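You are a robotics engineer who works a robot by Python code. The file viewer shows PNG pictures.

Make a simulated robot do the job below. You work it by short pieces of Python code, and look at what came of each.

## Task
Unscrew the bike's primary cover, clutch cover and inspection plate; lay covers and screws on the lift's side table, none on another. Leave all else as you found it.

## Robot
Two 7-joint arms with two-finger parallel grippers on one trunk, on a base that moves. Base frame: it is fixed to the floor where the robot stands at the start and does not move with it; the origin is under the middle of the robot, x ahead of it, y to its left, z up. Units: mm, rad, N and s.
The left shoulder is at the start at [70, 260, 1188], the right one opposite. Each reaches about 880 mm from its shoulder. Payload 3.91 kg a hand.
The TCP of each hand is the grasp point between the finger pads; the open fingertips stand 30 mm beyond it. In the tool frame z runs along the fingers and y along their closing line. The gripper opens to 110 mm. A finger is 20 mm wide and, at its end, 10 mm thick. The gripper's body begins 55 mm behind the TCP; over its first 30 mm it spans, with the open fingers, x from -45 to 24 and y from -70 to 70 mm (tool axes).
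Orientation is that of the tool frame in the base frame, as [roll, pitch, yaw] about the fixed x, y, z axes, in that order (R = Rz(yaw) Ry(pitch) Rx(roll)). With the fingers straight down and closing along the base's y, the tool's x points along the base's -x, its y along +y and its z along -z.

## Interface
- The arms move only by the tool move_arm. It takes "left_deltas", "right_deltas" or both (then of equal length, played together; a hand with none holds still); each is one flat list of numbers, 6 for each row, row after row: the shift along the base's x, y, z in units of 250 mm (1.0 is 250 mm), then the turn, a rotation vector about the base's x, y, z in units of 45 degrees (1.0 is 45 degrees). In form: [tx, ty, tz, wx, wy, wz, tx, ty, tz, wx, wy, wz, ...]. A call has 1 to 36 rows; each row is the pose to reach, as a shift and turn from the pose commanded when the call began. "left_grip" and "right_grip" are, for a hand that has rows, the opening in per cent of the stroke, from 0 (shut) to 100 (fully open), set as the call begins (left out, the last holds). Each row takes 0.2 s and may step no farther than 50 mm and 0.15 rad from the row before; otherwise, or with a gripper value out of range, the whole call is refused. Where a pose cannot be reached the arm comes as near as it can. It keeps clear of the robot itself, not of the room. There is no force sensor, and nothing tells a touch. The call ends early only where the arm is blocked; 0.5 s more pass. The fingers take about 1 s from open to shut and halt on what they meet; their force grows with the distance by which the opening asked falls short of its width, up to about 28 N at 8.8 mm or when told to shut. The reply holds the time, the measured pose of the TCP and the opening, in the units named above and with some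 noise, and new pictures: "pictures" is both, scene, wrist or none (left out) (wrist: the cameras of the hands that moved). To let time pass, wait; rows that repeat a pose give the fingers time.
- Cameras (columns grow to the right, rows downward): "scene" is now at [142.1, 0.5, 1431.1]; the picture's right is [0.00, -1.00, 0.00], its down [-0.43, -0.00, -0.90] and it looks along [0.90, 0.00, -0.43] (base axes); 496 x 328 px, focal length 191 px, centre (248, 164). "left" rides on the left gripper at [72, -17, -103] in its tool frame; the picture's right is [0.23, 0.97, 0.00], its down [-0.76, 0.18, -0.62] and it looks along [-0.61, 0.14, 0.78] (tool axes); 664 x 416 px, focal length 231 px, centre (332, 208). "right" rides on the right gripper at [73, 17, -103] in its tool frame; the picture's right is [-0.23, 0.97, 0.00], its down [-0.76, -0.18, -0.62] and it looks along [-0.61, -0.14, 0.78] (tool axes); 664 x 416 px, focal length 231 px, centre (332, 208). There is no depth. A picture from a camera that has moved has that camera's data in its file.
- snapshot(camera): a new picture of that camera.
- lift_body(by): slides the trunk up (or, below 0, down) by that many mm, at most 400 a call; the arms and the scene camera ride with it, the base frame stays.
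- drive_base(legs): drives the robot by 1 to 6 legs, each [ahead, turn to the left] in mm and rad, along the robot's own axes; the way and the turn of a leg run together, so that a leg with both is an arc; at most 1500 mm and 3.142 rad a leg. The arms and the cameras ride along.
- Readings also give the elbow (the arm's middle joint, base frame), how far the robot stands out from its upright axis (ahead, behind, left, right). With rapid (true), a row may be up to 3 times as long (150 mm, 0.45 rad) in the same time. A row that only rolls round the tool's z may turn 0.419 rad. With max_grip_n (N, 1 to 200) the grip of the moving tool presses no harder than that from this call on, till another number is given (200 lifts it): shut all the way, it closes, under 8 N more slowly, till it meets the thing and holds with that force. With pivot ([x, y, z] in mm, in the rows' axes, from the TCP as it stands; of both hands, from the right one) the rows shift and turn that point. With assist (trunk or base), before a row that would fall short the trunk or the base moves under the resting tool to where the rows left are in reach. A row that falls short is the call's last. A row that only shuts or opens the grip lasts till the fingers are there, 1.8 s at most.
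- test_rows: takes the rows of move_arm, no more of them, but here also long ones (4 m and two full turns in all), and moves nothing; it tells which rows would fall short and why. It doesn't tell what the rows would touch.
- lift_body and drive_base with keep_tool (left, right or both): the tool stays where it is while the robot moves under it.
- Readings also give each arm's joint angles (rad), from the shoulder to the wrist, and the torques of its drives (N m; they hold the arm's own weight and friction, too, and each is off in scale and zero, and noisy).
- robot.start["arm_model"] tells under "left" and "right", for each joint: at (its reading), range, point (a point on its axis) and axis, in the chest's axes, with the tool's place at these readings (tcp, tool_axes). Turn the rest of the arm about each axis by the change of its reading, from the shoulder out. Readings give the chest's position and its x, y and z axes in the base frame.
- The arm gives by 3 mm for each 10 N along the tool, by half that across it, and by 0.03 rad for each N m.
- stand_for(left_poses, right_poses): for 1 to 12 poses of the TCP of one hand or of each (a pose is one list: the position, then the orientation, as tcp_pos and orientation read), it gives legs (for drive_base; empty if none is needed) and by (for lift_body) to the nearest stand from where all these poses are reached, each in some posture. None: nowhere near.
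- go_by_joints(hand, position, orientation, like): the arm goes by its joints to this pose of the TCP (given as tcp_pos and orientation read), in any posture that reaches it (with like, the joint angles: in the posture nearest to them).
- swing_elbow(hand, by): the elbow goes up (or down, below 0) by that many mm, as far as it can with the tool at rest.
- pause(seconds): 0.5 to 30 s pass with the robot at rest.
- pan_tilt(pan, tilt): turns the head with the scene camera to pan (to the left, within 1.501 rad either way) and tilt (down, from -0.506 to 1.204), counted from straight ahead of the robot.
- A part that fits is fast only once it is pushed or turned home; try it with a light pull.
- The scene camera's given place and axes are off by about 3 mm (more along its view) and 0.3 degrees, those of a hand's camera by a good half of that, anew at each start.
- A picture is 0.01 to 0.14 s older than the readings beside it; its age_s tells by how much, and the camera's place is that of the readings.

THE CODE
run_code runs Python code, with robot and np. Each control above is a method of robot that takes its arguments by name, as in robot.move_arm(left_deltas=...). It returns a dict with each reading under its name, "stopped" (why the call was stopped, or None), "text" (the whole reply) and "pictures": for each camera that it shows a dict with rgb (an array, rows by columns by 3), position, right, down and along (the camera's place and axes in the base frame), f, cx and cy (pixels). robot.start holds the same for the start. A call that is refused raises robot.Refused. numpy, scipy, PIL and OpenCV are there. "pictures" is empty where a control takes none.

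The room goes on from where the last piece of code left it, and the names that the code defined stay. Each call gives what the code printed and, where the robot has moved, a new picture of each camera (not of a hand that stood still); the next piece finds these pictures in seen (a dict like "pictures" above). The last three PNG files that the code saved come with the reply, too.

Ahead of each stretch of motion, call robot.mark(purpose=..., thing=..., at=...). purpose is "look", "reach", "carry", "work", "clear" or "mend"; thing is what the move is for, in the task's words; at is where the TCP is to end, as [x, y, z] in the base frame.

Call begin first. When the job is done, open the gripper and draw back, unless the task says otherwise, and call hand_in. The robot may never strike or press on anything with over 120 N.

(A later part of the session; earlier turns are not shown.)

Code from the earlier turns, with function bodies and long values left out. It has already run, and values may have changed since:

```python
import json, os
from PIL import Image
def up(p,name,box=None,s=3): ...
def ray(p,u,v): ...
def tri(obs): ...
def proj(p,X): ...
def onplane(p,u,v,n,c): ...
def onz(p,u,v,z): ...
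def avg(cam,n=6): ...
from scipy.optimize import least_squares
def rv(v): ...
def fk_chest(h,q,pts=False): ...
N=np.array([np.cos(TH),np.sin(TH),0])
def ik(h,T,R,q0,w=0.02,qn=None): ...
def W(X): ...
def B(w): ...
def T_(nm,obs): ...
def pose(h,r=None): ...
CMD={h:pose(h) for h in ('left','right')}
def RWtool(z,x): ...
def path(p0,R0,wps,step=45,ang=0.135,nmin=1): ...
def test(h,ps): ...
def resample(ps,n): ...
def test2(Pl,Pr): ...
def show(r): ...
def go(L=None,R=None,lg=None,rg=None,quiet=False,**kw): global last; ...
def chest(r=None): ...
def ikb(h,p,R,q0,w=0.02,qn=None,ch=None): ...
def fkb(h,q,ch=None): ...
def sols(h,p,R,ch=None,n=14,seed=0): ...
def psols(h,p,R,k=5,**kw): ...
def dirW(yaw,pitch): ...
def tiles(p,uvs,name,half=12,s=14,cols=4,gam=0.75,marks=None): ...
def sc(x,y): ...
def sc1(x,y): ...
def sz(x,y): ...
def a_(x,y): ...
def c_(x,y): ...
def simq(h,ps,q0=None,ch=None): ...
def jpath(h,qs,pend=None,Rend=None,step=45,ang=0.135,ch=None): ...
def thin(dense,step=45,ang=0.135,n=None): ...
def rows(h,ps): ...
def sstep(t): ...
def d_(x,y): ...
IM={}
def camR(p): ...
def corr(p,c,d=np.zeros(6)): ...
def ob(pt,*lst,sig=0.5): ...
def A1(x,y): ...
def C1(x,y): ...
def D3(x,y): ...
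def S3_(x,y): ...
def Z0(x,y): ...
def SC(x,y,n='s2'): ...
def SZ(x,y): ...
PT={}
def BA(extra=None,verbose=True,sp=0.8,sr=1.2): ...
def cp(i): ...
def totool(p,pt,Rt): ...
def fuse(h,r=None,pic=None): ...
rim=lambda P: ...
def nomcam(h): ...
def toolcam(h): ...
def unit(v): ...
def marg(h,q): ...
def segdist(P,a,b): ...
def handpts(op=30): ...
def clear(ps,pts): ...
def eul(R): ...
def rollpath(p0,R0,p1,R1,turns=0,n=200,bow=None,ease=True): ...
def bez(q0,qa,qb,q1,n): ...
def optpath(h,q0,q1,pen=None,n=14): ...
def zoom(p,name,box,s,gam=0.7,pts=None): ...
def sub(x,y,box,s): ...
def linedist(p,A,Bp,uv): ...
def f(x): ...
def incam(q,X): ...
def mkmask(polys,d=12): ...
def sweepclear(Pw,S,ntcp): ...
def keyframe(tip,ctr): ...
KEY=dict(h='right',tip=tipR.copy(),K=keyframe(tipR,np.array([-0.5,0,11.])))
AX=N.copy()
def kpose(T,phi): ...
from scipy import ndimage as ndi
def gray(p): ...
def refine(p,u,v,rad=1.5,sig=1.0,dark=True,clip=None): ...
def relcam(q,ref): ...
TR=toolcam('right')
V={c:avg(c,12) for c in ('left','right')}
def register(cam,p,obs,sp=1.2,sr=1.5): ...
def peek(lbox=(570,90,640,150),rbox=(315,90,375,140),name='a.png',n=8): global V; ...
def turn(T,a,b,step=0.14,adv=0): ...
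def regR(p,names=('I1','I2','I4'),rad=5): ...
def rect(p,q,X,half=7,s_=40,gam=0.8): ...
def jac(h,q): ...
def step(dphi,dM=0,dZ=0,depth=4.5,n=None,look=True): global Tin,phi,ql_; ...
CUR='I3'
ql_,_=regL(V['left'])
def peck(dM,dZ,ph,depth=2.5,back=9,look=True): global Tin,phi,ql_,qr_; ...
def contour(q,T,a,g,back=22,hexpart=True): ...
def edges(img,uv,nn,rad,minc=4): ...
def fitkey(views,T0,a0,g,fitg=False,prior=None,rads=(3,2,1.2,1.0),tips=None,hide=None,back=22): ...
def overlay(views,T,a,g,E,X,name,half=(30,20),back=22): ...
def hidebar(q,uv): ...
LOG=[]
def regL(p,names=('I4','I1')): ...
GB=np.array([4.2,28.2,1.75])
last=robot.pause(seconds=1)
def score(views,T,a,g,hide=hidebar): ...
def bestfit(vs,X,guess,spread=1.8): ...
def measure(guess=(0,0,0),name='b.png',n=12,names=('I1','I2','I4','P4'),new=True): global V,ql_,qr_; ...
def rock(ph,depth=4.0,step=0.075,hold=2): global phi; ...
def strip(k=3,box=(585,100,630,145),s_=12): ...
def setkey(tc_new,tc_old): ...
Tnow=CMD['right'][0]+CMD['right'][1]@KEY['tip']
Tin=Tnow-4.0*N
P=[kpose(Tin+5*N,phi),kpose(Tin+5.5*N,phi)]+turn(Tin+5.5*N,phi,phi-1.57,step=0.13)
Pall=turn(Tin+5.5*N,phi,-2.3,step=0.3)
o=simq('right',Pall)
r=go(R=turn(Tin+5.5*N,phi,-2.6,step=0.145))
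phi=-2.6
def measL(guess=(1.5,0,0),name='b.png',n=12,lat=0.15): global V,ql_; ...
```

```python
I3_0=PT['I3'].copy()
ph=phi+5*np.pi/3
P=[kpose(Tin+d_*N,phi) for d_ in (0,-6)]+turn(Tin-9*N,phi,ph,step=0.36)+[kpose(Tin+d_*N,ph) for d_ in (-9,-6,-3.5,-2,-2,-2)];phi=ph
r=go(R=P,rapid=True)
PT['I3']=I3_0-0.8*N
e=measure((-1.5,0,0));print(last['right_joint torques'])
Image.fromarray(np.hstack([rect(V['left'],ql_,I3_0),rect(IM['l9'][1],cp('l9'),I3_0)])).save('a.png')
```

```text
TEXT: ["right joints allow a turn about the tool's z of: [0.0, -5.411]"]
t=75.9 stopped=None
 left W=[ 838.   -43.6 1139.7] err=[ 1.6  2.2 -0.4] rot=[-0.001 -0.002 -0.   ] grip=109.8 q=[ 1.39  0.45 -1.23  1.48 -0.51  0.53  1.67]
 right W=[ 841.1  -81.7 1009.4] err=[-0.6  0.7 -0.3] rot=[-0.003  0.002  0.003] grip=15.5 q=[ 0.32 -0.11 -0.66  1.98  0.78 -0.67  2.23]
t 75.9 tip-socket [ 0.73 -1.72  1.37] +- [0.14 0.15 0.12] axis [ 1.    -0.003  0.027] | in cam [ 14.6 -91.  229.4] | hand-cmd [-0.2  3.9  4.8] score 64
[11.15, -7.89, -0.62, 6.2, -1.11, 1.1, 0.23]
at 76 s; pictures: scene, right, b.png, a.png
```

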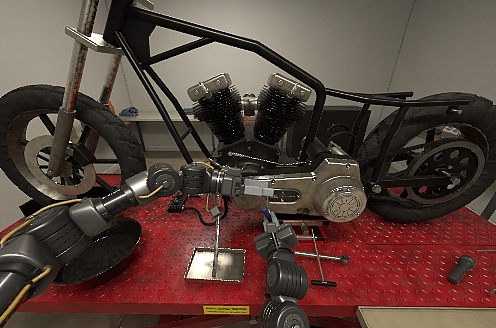

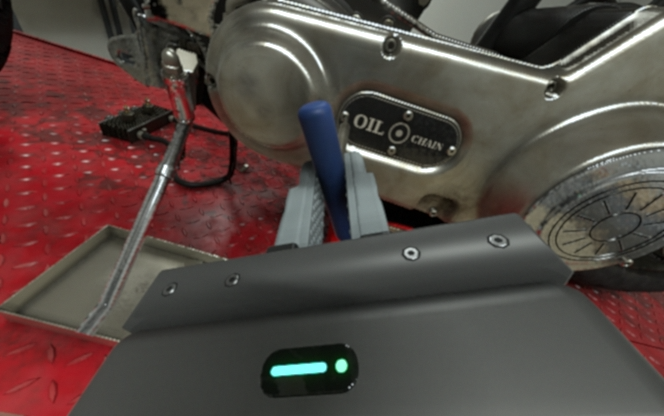

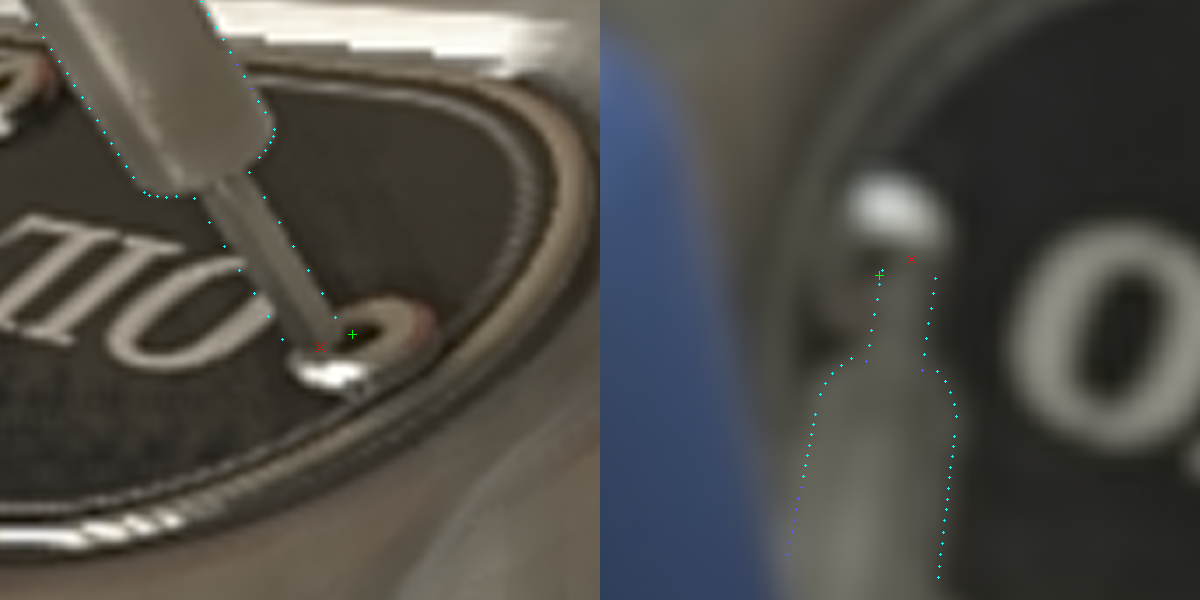

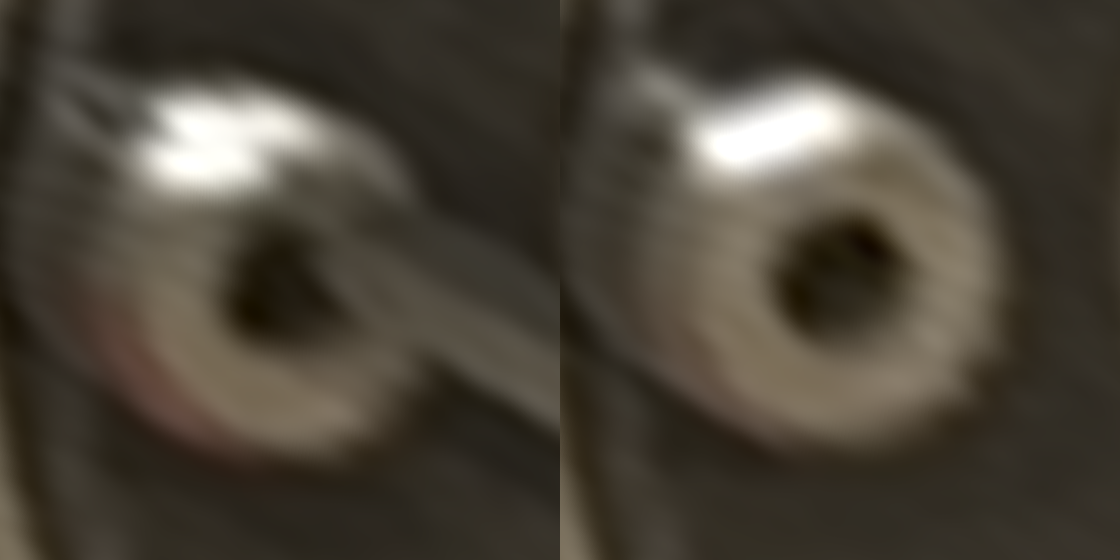

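```python
ims=[]
for L_ in LOG[-4:]:
    zoom(L_['V']['right'],'_t.png',(290,90,370,250),5);ims.append(np.array(Image.open('_t.png')))
os.remove('_t.png');Image.fromarray(np.hstack(ims)).save('a.png')
def barfit(p):
    im=np.asarray(p['rgb'],float);b=im[...,2]-im[...,0]
    out=[]
    for v in (120,135,150):
        row=b[v,285:350];th=0.5*np.percentile(row[row>6],60);i=np.where(row>th)[0];out.append((round(285+i[0]-(row[i[0]]-th)/(row[i[0]]-row[i[0]-1])+0.5,1),round(285+i[-1]+(row[i[-1]]-th)/(row[i[-1]]-row[i[-1]+1])+0.5,1)))
    return out
print(barfit(IM['r9'][1]))
for L_ in LOG[-6:]: print(L_['t'],round(L_['phi'],2),[tuple(map(float,x)) for x in barfit(L_['V']['right'])])
```

```text
[(np.float64(298.3), np.float64(332.5)), (np.float64(303.6), np.float64(335.6)), (np.float64(308.6), np.float64(339.4))]
57.6 2.62 [(300.4, 334.0), (306.9, 337.0), (312.7, 340.4)]
59.1 2.32 [(303.1, 334.5), (309.2, 337.3), (313.6, 340.4)]
61.8 3.0 [(298.5, 332.7), (303.5, 335.8), (308.6, 339.8)]
65.2 1.43 [(306.2, 334.4), (310.4, 336.5), (314.9, 340.1)]
71.2 -2.6 [(297.0, 325.1), (302.1, 329.9), (307.1, 336.6)]
75.9 2.64 [(303.5, 334.4), (308.8, 337.2), (312.8, 340.4)]
at 76 s; pictures: a.png
```

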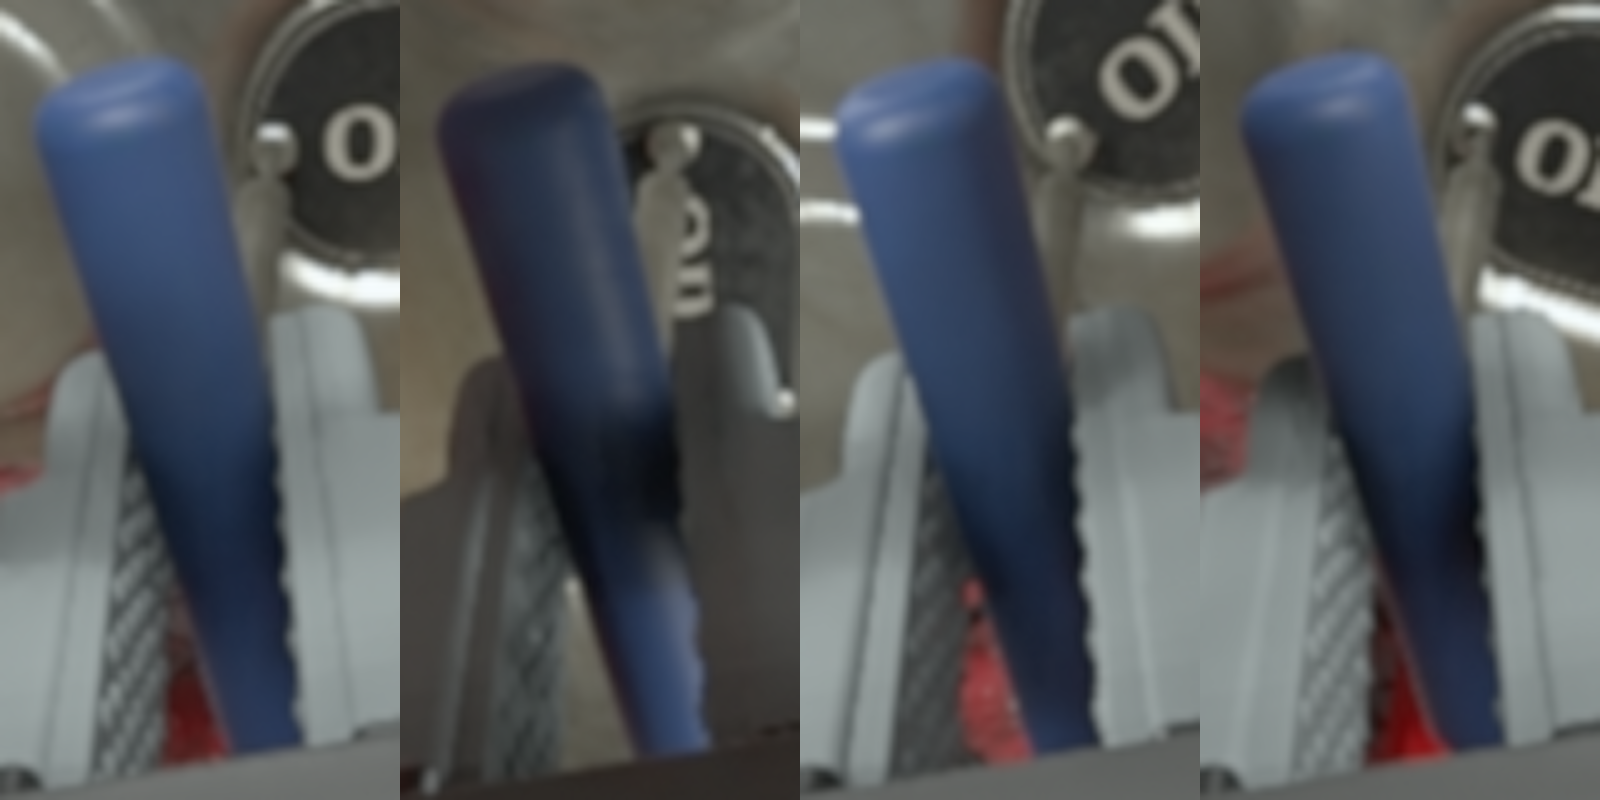

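```python
KEY['ctr']=np.array([0.3,0,10.])
def rekey(L_):
    """new tool-frame tip from a measurement; keeps the commanded tip where it is in the world"""
    global Tin
    tc=incam(L_['qr'],L_['T']);d=camR(TR)@(tc-KEY['tc']);a=KEY['K'][:,2]
    KEY['tip']=KEY['tip']+d;KEY['ctr']=KEY['ctr']+np.array([0,0,d@a]);KEY['K']=keyframe(KEY['tip'],KEY['ctr']);KEY['tc']=tc
    Tc=CMD['right'][0]+CMD['right'][1]@KEY['tip'];Tin=Tc-(L_['T']-PT[CUR])
    print('tip',KEY['tip'].round(1),'tilt',np.degrees(np.arccos(KEY['K'][2,2])).round(1),'Tin',W(Tin-PT[CUR]).round(1))
rekey(LOG[-1])
def approach(ph,depth=-1.0,back=7,hold=4):
    global phi
    T0=CMD['right'][0]+CMD['right'][1]@KEY['tip']
    P=[(CMD['right'][0]-AX*max(0,(T0-Tin)@AX+back*0.7),CMD['right'][1])]
    P+=turn(Tin-back*AX,phi,ph,step=0.14) if abs(ph-phi)>1e-3 else [kpose(Tin-back*AX,ph)]
    phi=ph
    P+=[kpose(Tin+d_*AX,phi) for d_ in np.linspace(-back,depth,4)[1:]];P+=[P[-1]]*hold
    return go(R=P,quiet=True)
approach(phi)
e=measure((-0.5,0,0))
```

```text
tip [ -0.3  13.4 135.3] tilt 6.4 Tin [ 1.6  0.3 -1.3]
TEXT: ["right joints allow a turn about the tool's z of: [0.0, -5.411]"]
t 77.8 tip-socket [ 0.22 -0.78  0.22] +- [0.15 0.22 0.15] axis [1.    0.006 0.007] | in cam [ 14.9 -90.7 229.5] | hand-cmd [-3.7  4.9  2.5] score 63
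at 78 s; pictures: scene, b.png
```

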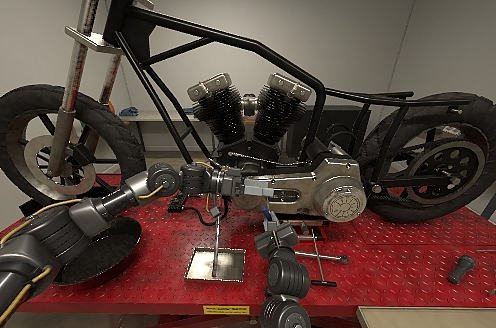

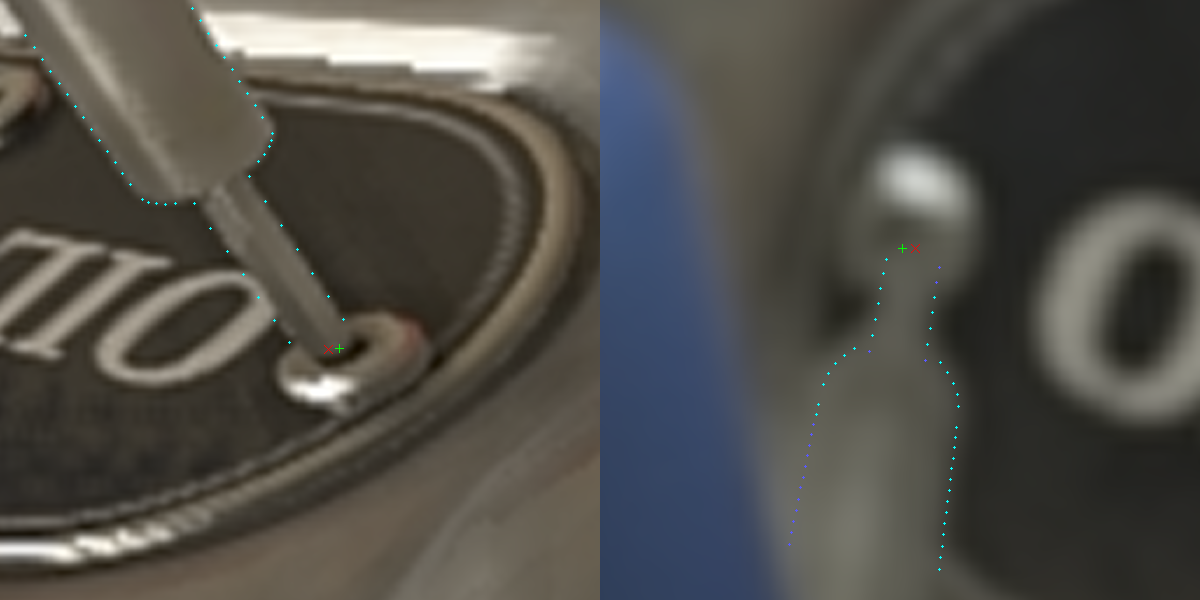

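```python
Tin=Tin+B([0,0.4,-0.3])
p0_=phi
P=[kpose(Tin+d_*N,phi) for d_ in (0.5,2.5)]+[kpose(Tin+3*N,p0_+d_) for d_ in (0.06,0.12,0.18,0.12,0.06,0,-0.06,-0.12,-0.18,-0.18,-0.18)];phi=p0_-0.18
r=go(R=P,quiet=True);print(r['right_joint torques'])
e=measure((1.5,0,0));strip()
```

```text
TEXT: ["right joints allow a turn about the tool's z of: [0.175, -5.236]"]
[12.28, -6.99, 0.17, 5.1, -1.04, 1.11, 0.26]
t 80.5 tip-socket [0.98 0.12 0.07] +- [0.15 0.21 0.14] axis [1.    0.007 0.01 ] | in cam [ 16.5 -90.9 229.5] | hand-cmd [-7.3  6.8  0.9] score 70
at 81 s; pictures: scene, right, b.png, a.png
```

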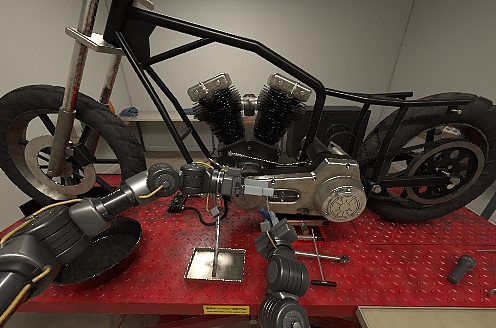

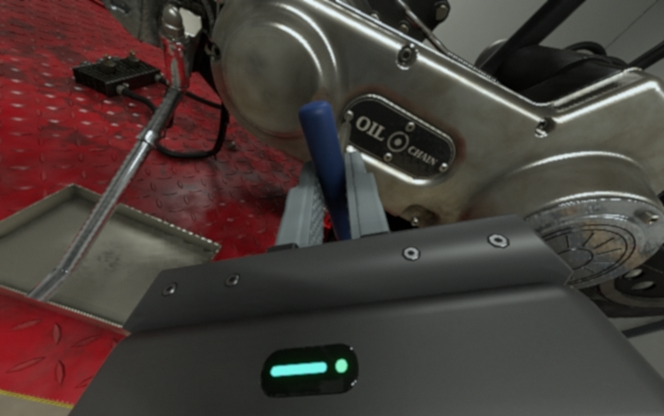

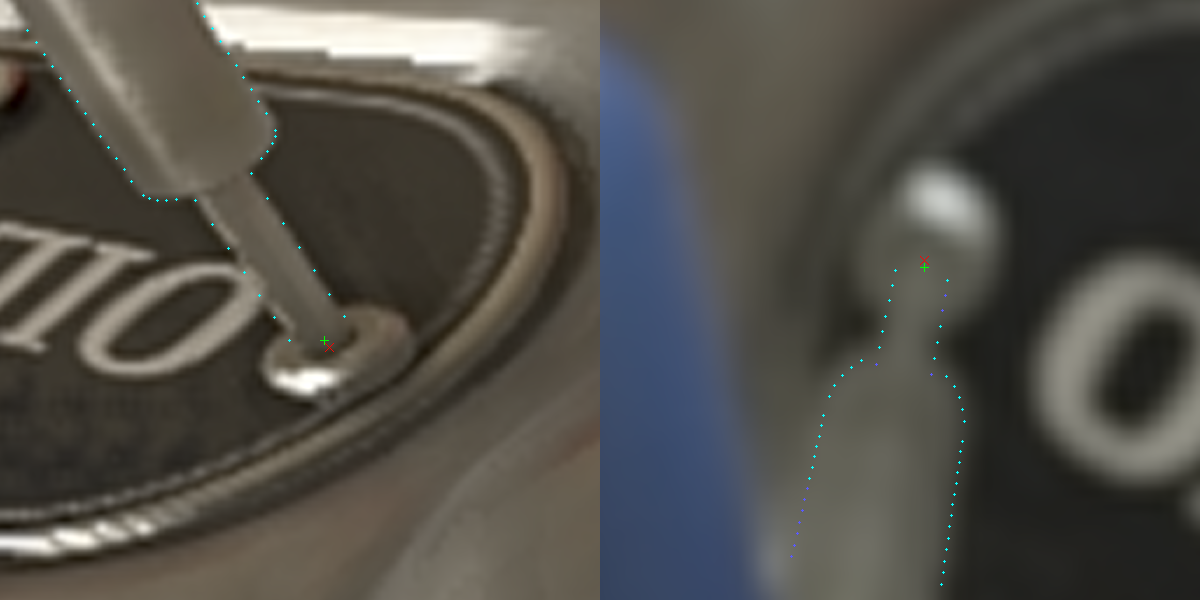

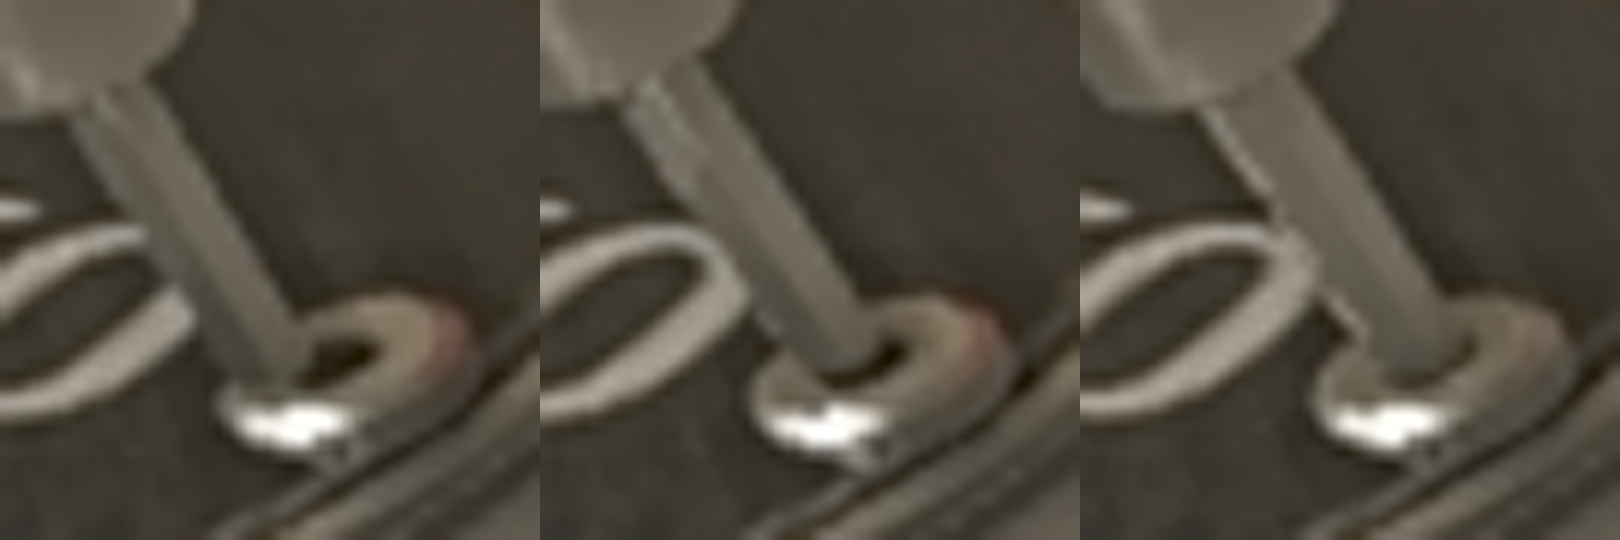

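```python
rock(phi-0.45,depth=3.2,step=0.11)
print(last['right_joint torques']);e=measure((1.5,0,0),names=('I1','I4','P4'))
rock(np.pi/2,depth=3.2,step=0.11)
print(last['right_joint torques']);measL(name='c.png');strip()
```

```text
TEXT: ["right joints allow a turn about the tool's z of: [0.175, -4.712]"]
[12.28, -6.97, 0.16, 5.51, -1.44, 1.16, 0.32]
t 82.0 tip-socket [1.89 1.51 0.65] +- [0.24 0.39 0.23] axis [ 1.    -0.001  0.005] | in cam [ 15.8 -91.1 227.1] | hand-cmd [-4.8  5.4 -2.4] score 63
TEXT: ["right joints allow a turn about the tool's z of: [0.175, -4.189]"]
[13.03, -7.88, 0.1, 5.43, -1.94, 1.1, 0.29]
tip-socket [ 1.43  0.1  -0.09] [ 0.998 -0.057 -0.022]
at 83 s; pictures: scene, right, b.png, c.png, a.png
```

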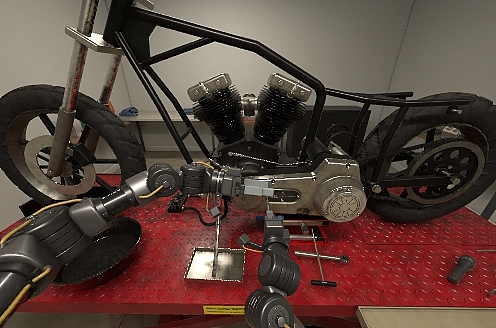

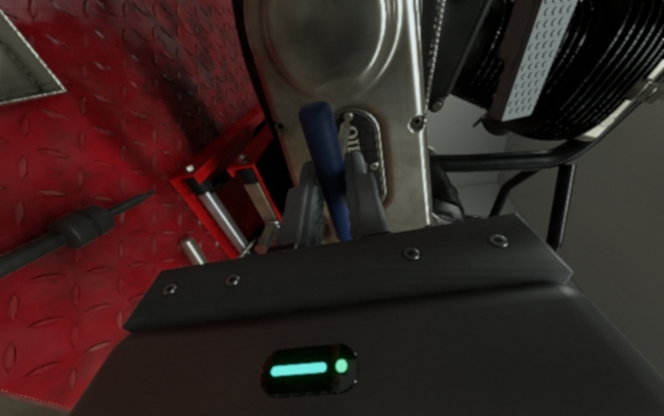

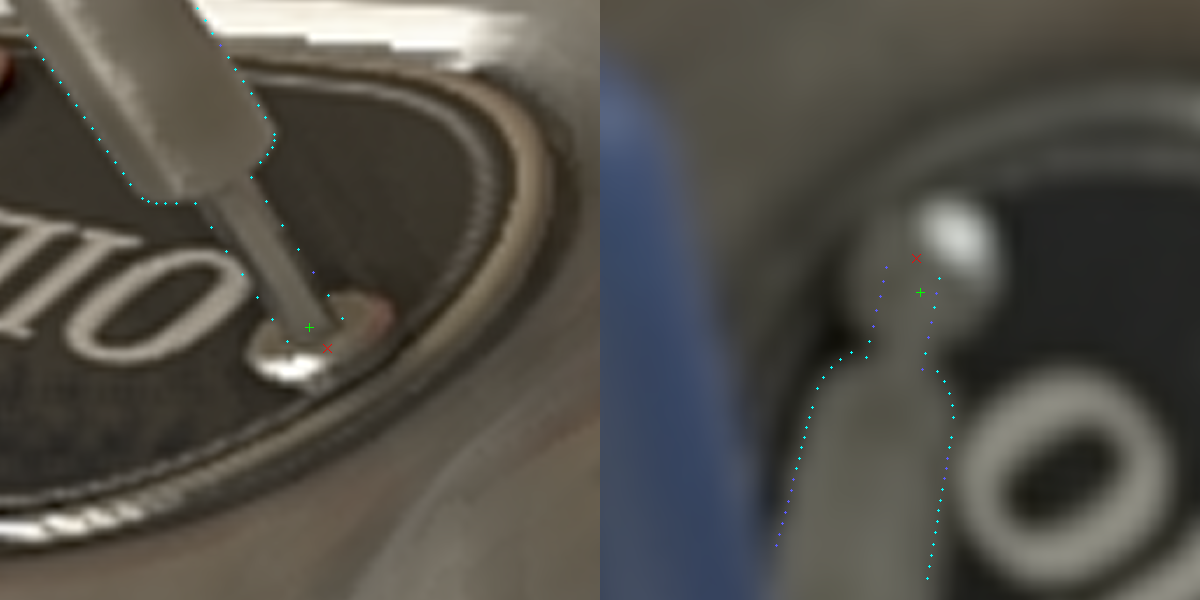

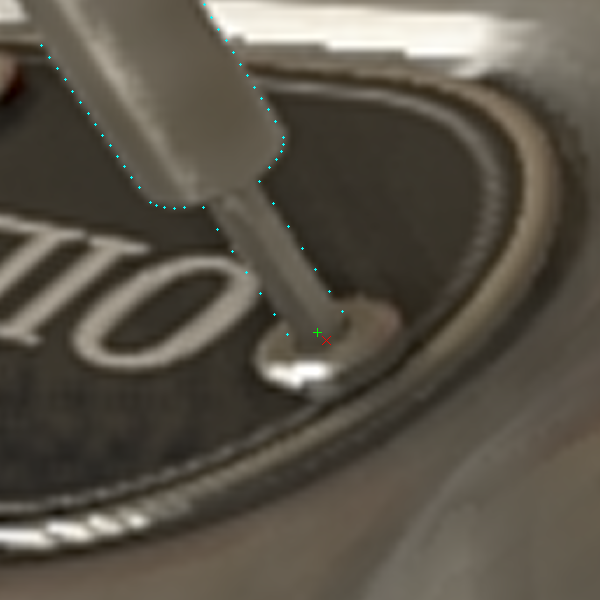

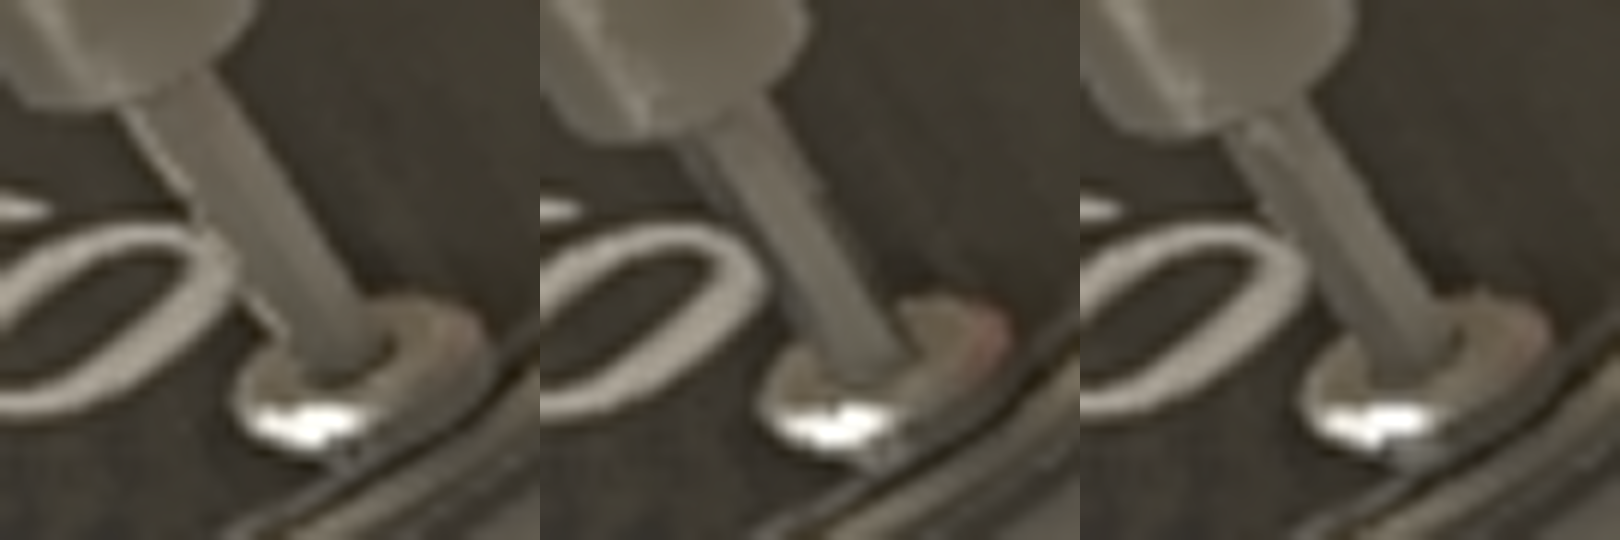

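```python
def shiftfit(ref,cur,mask,x0=(0,0)):
    yy,xx=np.nonzero(mask);a=ndi.gaussian_filter(np.minimum(ref,130),0.6);b=ndi.spline_filter(ndi.gaussian_filter(np.minimum(cur,130),0.6))
    def f(x):
        v=ndi.map_coordinates(b,[yy+x[1],xx+x[0]],order=3,prefilter=False);return v*x[2]+x[3]-a[yy,xx]
    return least_squares(f,[x0[0],x0[1],1,0],loss='soft_l1',f_scale=5).x[:2]
ref=gray(IM['l9'][1])
mt=np.zeros_like(ref,bool);mt[105:137,528:580]=True;mt[100:112,555:]=False
mh=np.zeros_like(ref,bool);mh[121:137,615:624]=True;mh[131:138,602:616]=True
mr=np.zeros_like(ref,bool);mr[140:165,560:620]=True;mr[95:135,632:650]=True
for L_ in LOG:
    cur=gray(L_['V']['left']);a=shiftfit(ref,cur,mt);c_=shiftfit(ref,cur,mr,a);b=shiftfit(ref,cur,mh,a)
    print(L_['t'],round(L_['phi'],2),'phase',round(np.degrees(L_['phi']%(np.pi/3))),'text',a.round(2),'rim',c_.round(2),'head-rim',(b-c_).round(2),'tip',W(L_['T']-I3_0).round(1),'tip px',(proj(L_['ql'],L_['T'])-proj(L_['ql'],I3_0)).round(1))
```

```text
48.5 2.62 phase 30 text [ 0.07 -0.06] rim [ 0.02 -0.06] head-rim [0.08 0.12] tip [ 0.9 -0.7 -1.8] tip px [ 2.4 -1.7]
50.5 2.62 phase 30 text [ 0.29 -0.09] rim [ 0.22 -0.09] head-rim [0.08 0.16] tip [ 0.9 -0.3 -1.2] tip px [ 2.  -0.8]
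51.5 2.62 phase 30 text [ 0.3  -0.09] rim [ 0.25 -0.09] head-rim [0.1  0.17] tip [ 1.3 -0.4 -1.3] tip px [ 2.2 -0.6]
52.5 2.62 phase 30 text [ 0.3  -0.08] rim [ 0.25 -0.08] head-rim [0.08 0.16] tip [ 1.3 -0.4 -1.2] tip px [ 2.2 -0.5]
55.4 2.62 phase 30 text [-0.22 -0.04] rim [-0.42 -0.04] head-rim [0.09 0.23] tip [-1.1 -0.6  0.7] tip px [-2.7 -0.4]
55.4 2.62 phase 30 text [-0.22 -0.04] rim [-0.42 -0.04] head-rim [0.09 0.23] tip [ 0.1 -0.5  0.6] tip px [-1.8  0.7]
56.6 2.62 phase 30 text [0.58 0.  ] rim [0.7 0. ] head-rim [0.08 0.16] tip [0.1 1.1 0.8] tip px [0.5 1.5]
57.6 2.62 phase 30 text [ 1.92 -0.03] rim [ 2.31 -0.03] head-rim [0.12 0.17] tip [ 0.7 -0.4  0. ] tip px [-0.3  0.5]
59.1 2.32 phase 13 text [0.93 0.26] rim [0.97 0.23] head-rim [0.18 0.29] tip [ 1.2 -1.4  0. ] tip px [-1.5  0.6]
61.8 3.0 phase 52 text [-0.5   0.34] rim [-0.84  0.28] head-rim [0.03 0.4 ] tip [ 2.4  0.2 -0.2] tip px [2.1 2. ]
65.2 1.43 phase 22 text [0.8  0.37] rim [0.87 0.33] head-rim [-0.12  0.18] tip [ 3.3 -1.3 -0.8] tip px [1.2 1.4]
71.2 -2.6 phase 31 text [0.96 0.36] rim [1.05 0.32] head-rim [-0.51 -0.28] tip [ 0.1  0.3 -0. ] tip px [0.7 0.2]
75.9 2.64 phase 31 text [0.05 0.38] rim [-0.1   0.34] head-rim [-0.05  0.17] tip [-0.1 -1.7  1.4] tip px [-5.  1.]
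77.8 2.64 phase 31 text [-0.55  0.46] rim [-0.89  0.44] head-rim [0.05 0.18] tip [-0.6 -0.8  0.2] tip px [-2.  -0.5]
80.5 2.46 phase 21 text [0.94 0.31] rim [0.99 0.28] head-rim [0.07 0.21] tip [0.2 0.1 0.1] tip px [0.2 0.3]
82.0 2.01 phase 55 text [0.1  0.41] rim [-0.02  0.36] head-rim [-0.05  0.21] tip [1.1 1.5 0.6] tip px [2.1 2.4]
83.3 1.57 phase 30 text [0.2 0.3] rim [0.15 0.25] head-rim [-0.14  0.15] tip [ 0.6  0.1 -0.1] tip px [0.7 0.5]
at 83 s; pictures: none, as the robot has not moved
```

```python
r=go(R=[CMD['right']]*4,rg=24)
V={c:avg(c,10) for c in ('left','right')}
up(V['left'],'a.png',(380,0,664,200),4);zoom(V['right'],'b.png',(270,80,400,250),5)
up(LOG[-1]['V']['left'],'c.png',(380,0,664,200),4)
```

```text
TEXT: ["right joints allow a turn about the tool's z of: [0.175, -4.189]"]
t=84.5 stopped=None
 left W=[ 836.7  -44.4 1140. ] err=[ 0.3  1.4 -0.1] rot=[-0.    -0.002  0.001] grip=109.8 q=[ 1.39  0.45 -1.23  1.48 -0.51  0.53  1.67]
 right W=[ 845.5  -80.7 1011.9] err=[ 1.4  0.5 -0.5] rot=[-0.002  0.004  0.001] grip=27.1 q=[ 0.44 -0.13 -0.79  1.95  1.12 -0.75  1.02]
at 85 s; pictures: scene, right, a.png, b.png, c.png
```

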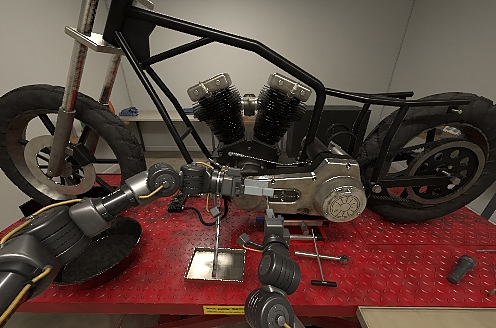

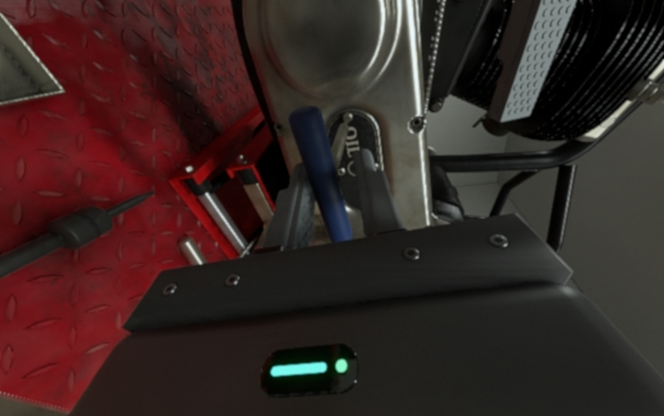

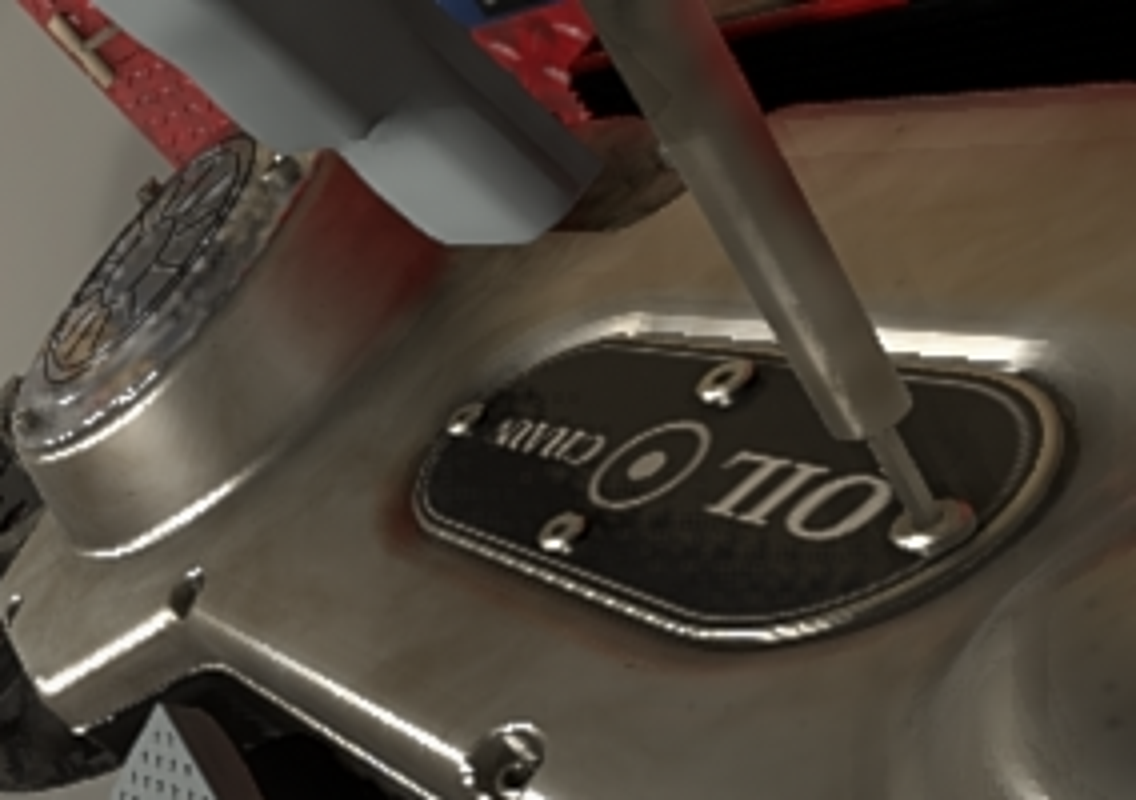

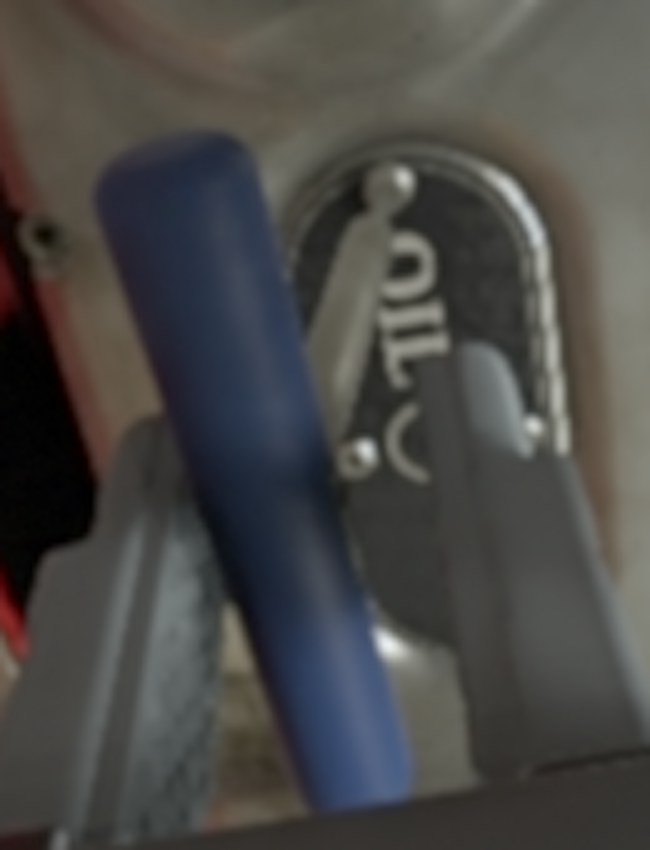

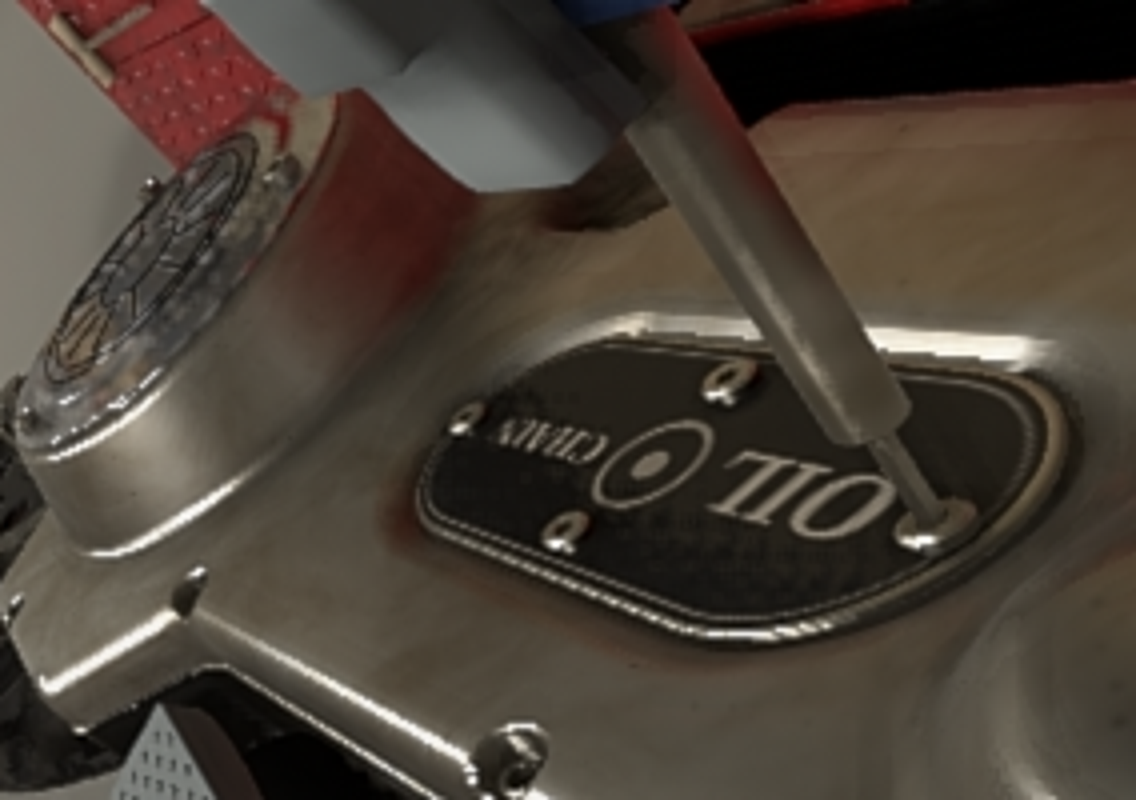

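```python
V0=V
r=go(R=[CMD['right']]*4,rg=35)
V={c:avg(c,10) for c in ('left','right')}
up(V['left'],'a.png',(380,0,664,200),4);zoom(V['right'],'b.png',(270,80,400,250),5)
```

```text
TEXT: ["right joints allow a turn about the tool's z of: [0.175, -4.189]"]
t=85.7 stopped=None
 left W=[ 836.6  -44.5 1140. ] err=[ 0.2  1.3 -0.1] rot=[-0.    -0.002  0.001] grip=109.8 q=[ 1.39  0.45 -1.23  1.48 -0.51  0.53  1.67]
 right W=[ 846.   -80.3 1013.1] err=[1.9 0.9 0.7] rot=[-0.001  0.004  0.001] grip=39.2 q=[ 0.44 -0.13 -0.79  1.95  1.12 -0.75  1.02]
at 86 s; pictures: scene, right, a.png, b.png
```

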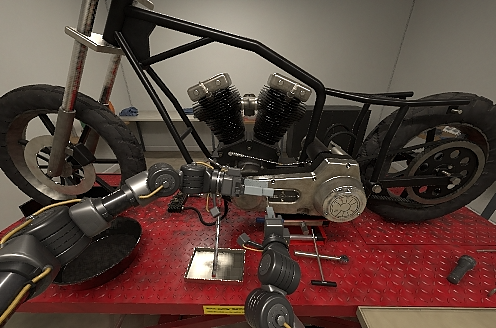

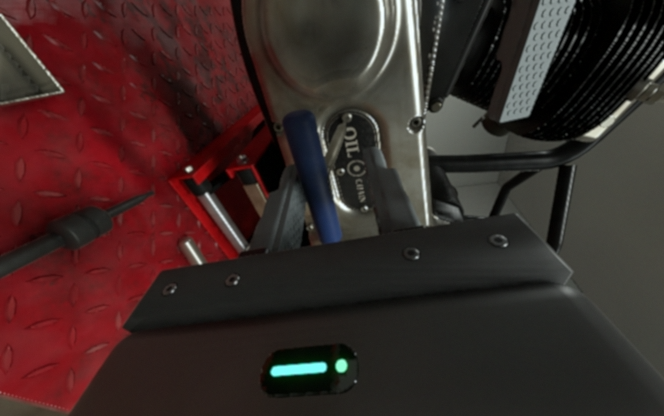

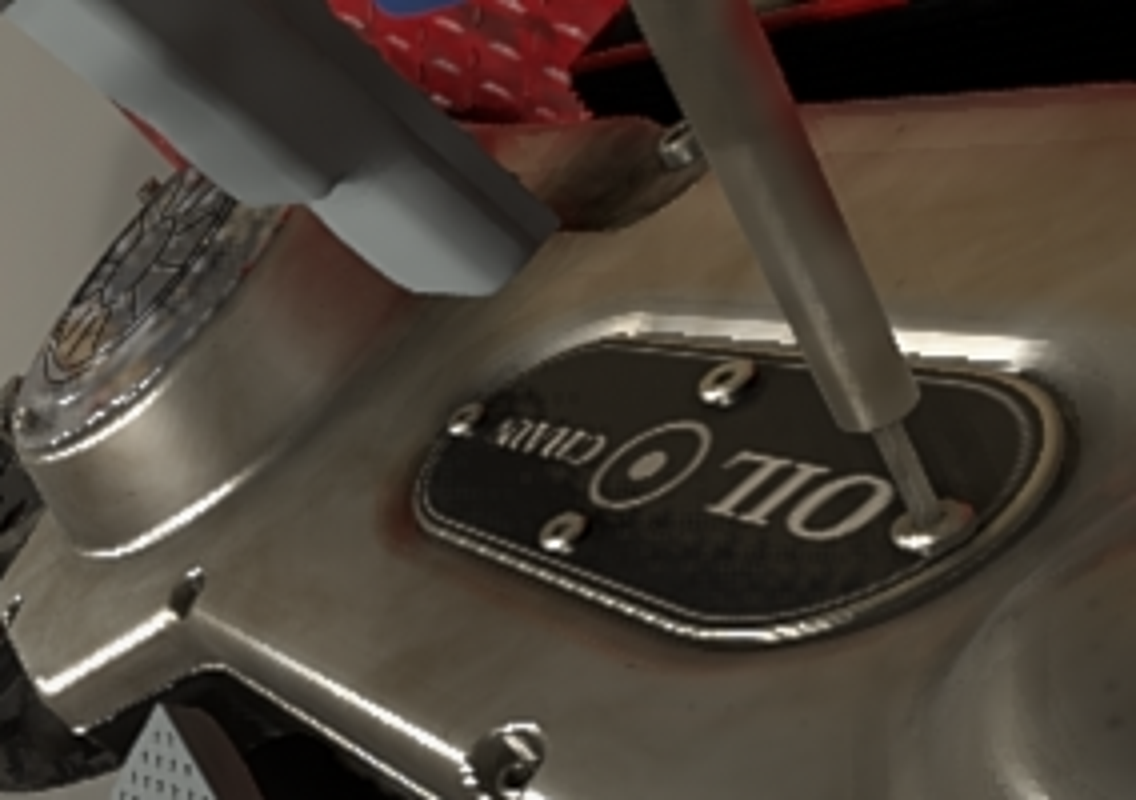

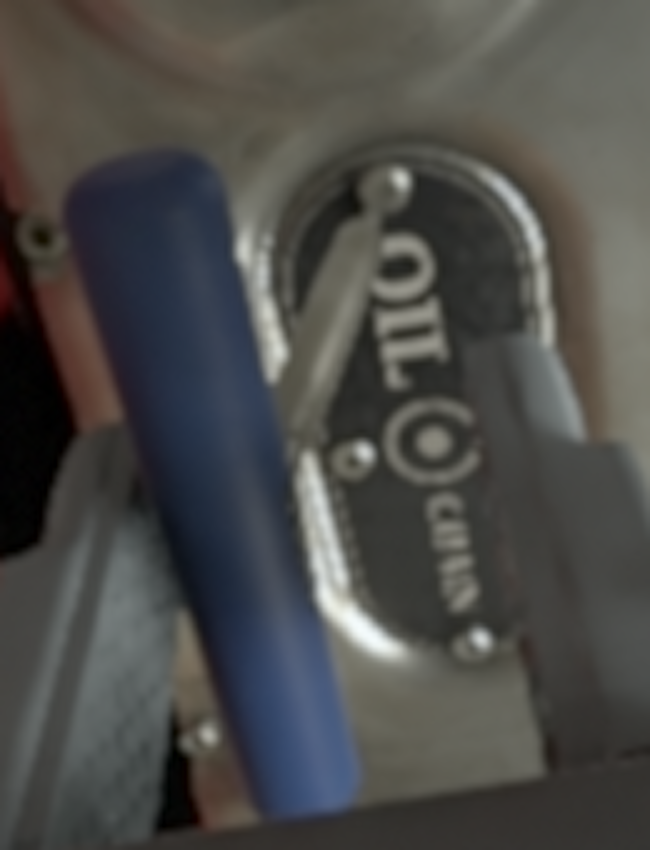

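```python
old=KEY['tip'].copy();Lk=np.linalg.norm(KEY['tip']-KEY['ctr']);print(Lk)
KEY['ctr']=np.array([0.3,0,10.]);KEY['tip']=KEY['ctr']+Lk*np.array([0,np.sin(np.radians(2.5)),np.cos(np.radians(2.5))]);KEY['K']=keyframe(KEY['tip'],KEY['ctr'])
KEY['tc']=KEY['tc']+camR(TR).T@(KEY['tip']-old)
r=go(R=[CMD['right']]*2,rg=18,quiet=True)
r=go(R=path(*CMD['right'],[kpose(Tin+1.8*N,phi)],nmin=3),quiet=True)
r=go(R=[CMD['right']],rg=0)
V={c:avg(c,10) for c in ('left','right')}
zoom(V['right'],'b.png',(300,90,380,170),9,pts=[proj(TR,KEY['tip'])]);print(r['right_joint torques'])
measL(name='c.png')
```

```text
121.33515267565086
TEXT: ["right joints allow a turn about the tool's z of: [0.175, -4.189]"]
TEXT: ["right joints allow a turn about the tool's z of: [0.524, -4.189]"]
TEXT: ["right joints allow a turn about the tool's z of: [0.524, -4.189]"]
t=88.8 stopped=None
 left W=[ 836.6  -44.4 1140. ] err=[ 0.2  1.4 -0.1] rot=[-0.    -0.002  0.001] grip=109.8 q=[ 1.39  0.45 -1.23  1.48 -0.51  0.53  1.67]
 right W=[ 849.3  -81.7 1011.4] err=[ 1.9 -0.6  0.2] rot=[-0.001 -0.    -0.001] grip=15.9 q=[ 0.42 -0.09 -0.81  1.92  1.05 -0.66  1.12]
[11.81, -6.96, 0.02, 5.87, -1.28, 0.87, 0.29]
tip-socket [ 1.18 -0.2  -0.16] [ 0.998 -0.057 -0.039]
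at 89 s; pictures: scene, right, b.png, c.png
```

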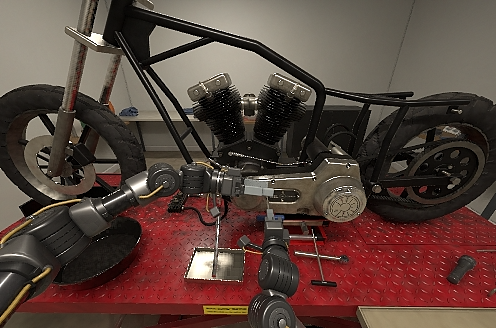

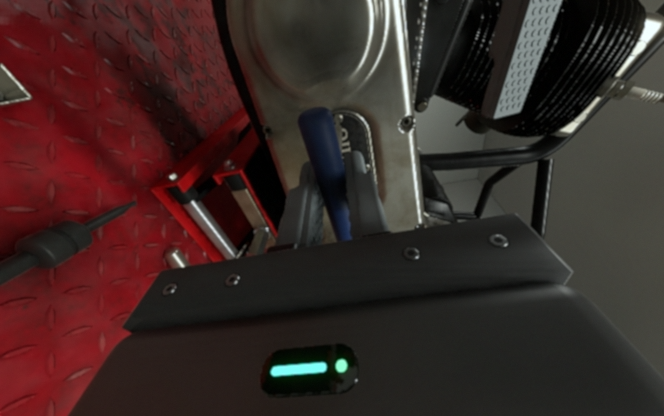

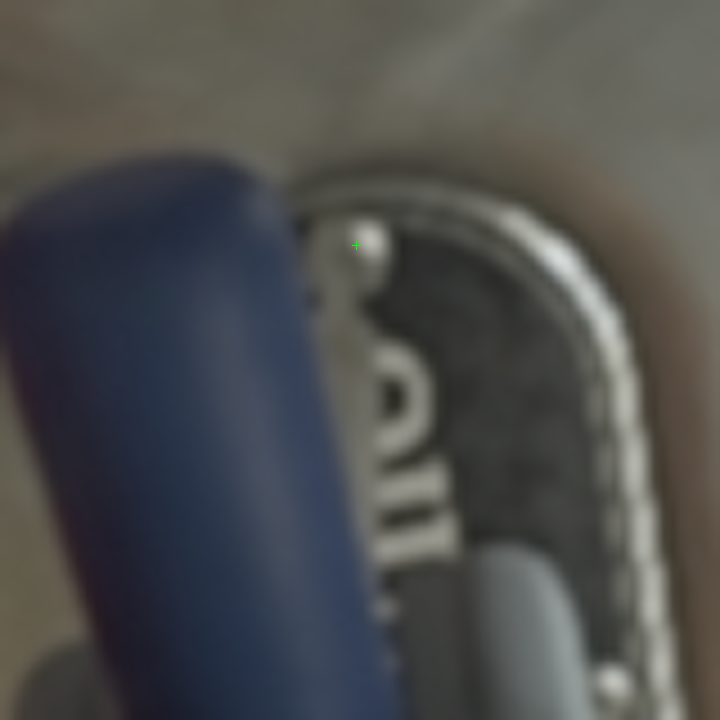

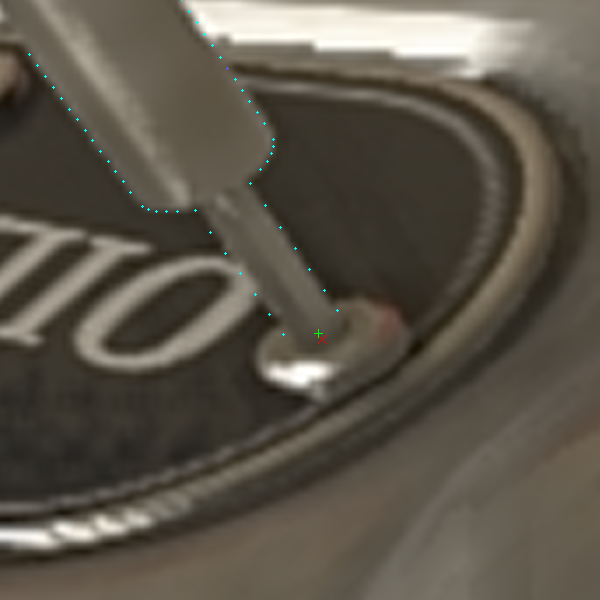

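```python
def newtip(tip,ctr):
    global Tin
    T0=CMD['right'][0]+CMD['right'][1]@KEY['tip'];old=KEY['tip'].copy()
    KEY['tip']=np.array(tip,float);KEY['ctr']=np.array(ctr,float);KEY['K']=keyframe(KEY['tip'],KEY['ctr'])
    KEY['tc']=KEY['tc']+camR(TR).T@(KEY['tip']-old)
    Tin=Tin+CMD['right'][0]+CMD['right'][1]@KEY['tip']-T0
newtip(KEY['tip']+[0,-1,0],[-1.5,0,10])
def headout(p=None,base=(0.1,0.3)):
    cur=gray(p or V['left']);a=shiftfit(ref,cur,mt);c_=shiftfit(ref,cur,mr,a);b=shiftfit(ref,cur,mh,a+np.array([-0.5,-0.7]))
    d=b-c_-base;print('head-rim',(b-c_).round(2),'out',round(-(d@[0.6,0.88])/1.134,2))
P=turn(Tin+3.0*N,phi,-2.6,step=0.28,adv=-0.4);phi=-2.6
r=go(R=P,rapid=True);print(r['right_joint torques'])
measL();headout();strip()
```

```text
TEXT: ["right joints allow a turn about the tool's z of: [3.316, -0.175]"]
t=92.3 stopped=None
 left W=[ 836.3  -44.5 1140.3] err=[-0.1  1.3  0.2] rot=[-0.    -0.002  0.001] grip=109.8 q=[ 1.39  0.45 -1.23  1.48 -0.51  0.53  1.67]
 right W=[ 848.6  -83.  1011.9] err=[ 0.4 -1.   0.9] rot=[-0.012  0.001  0.001] grip=15.9 q=[ 0.61  0.11 -1.13  1.9   1.26 -0.74 -2.84]
[13.11, -5.06, 3.16, 4.26, -0.63, 1.11, 0.28]
tip-socket [-0.07  0.38 -0.1 ] [ 0.997 -0.06  -0.042]
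head-rim [-0.49 -0.34] out 0.81
at 92 s; pictures: scene, right, b.png, a.png
```

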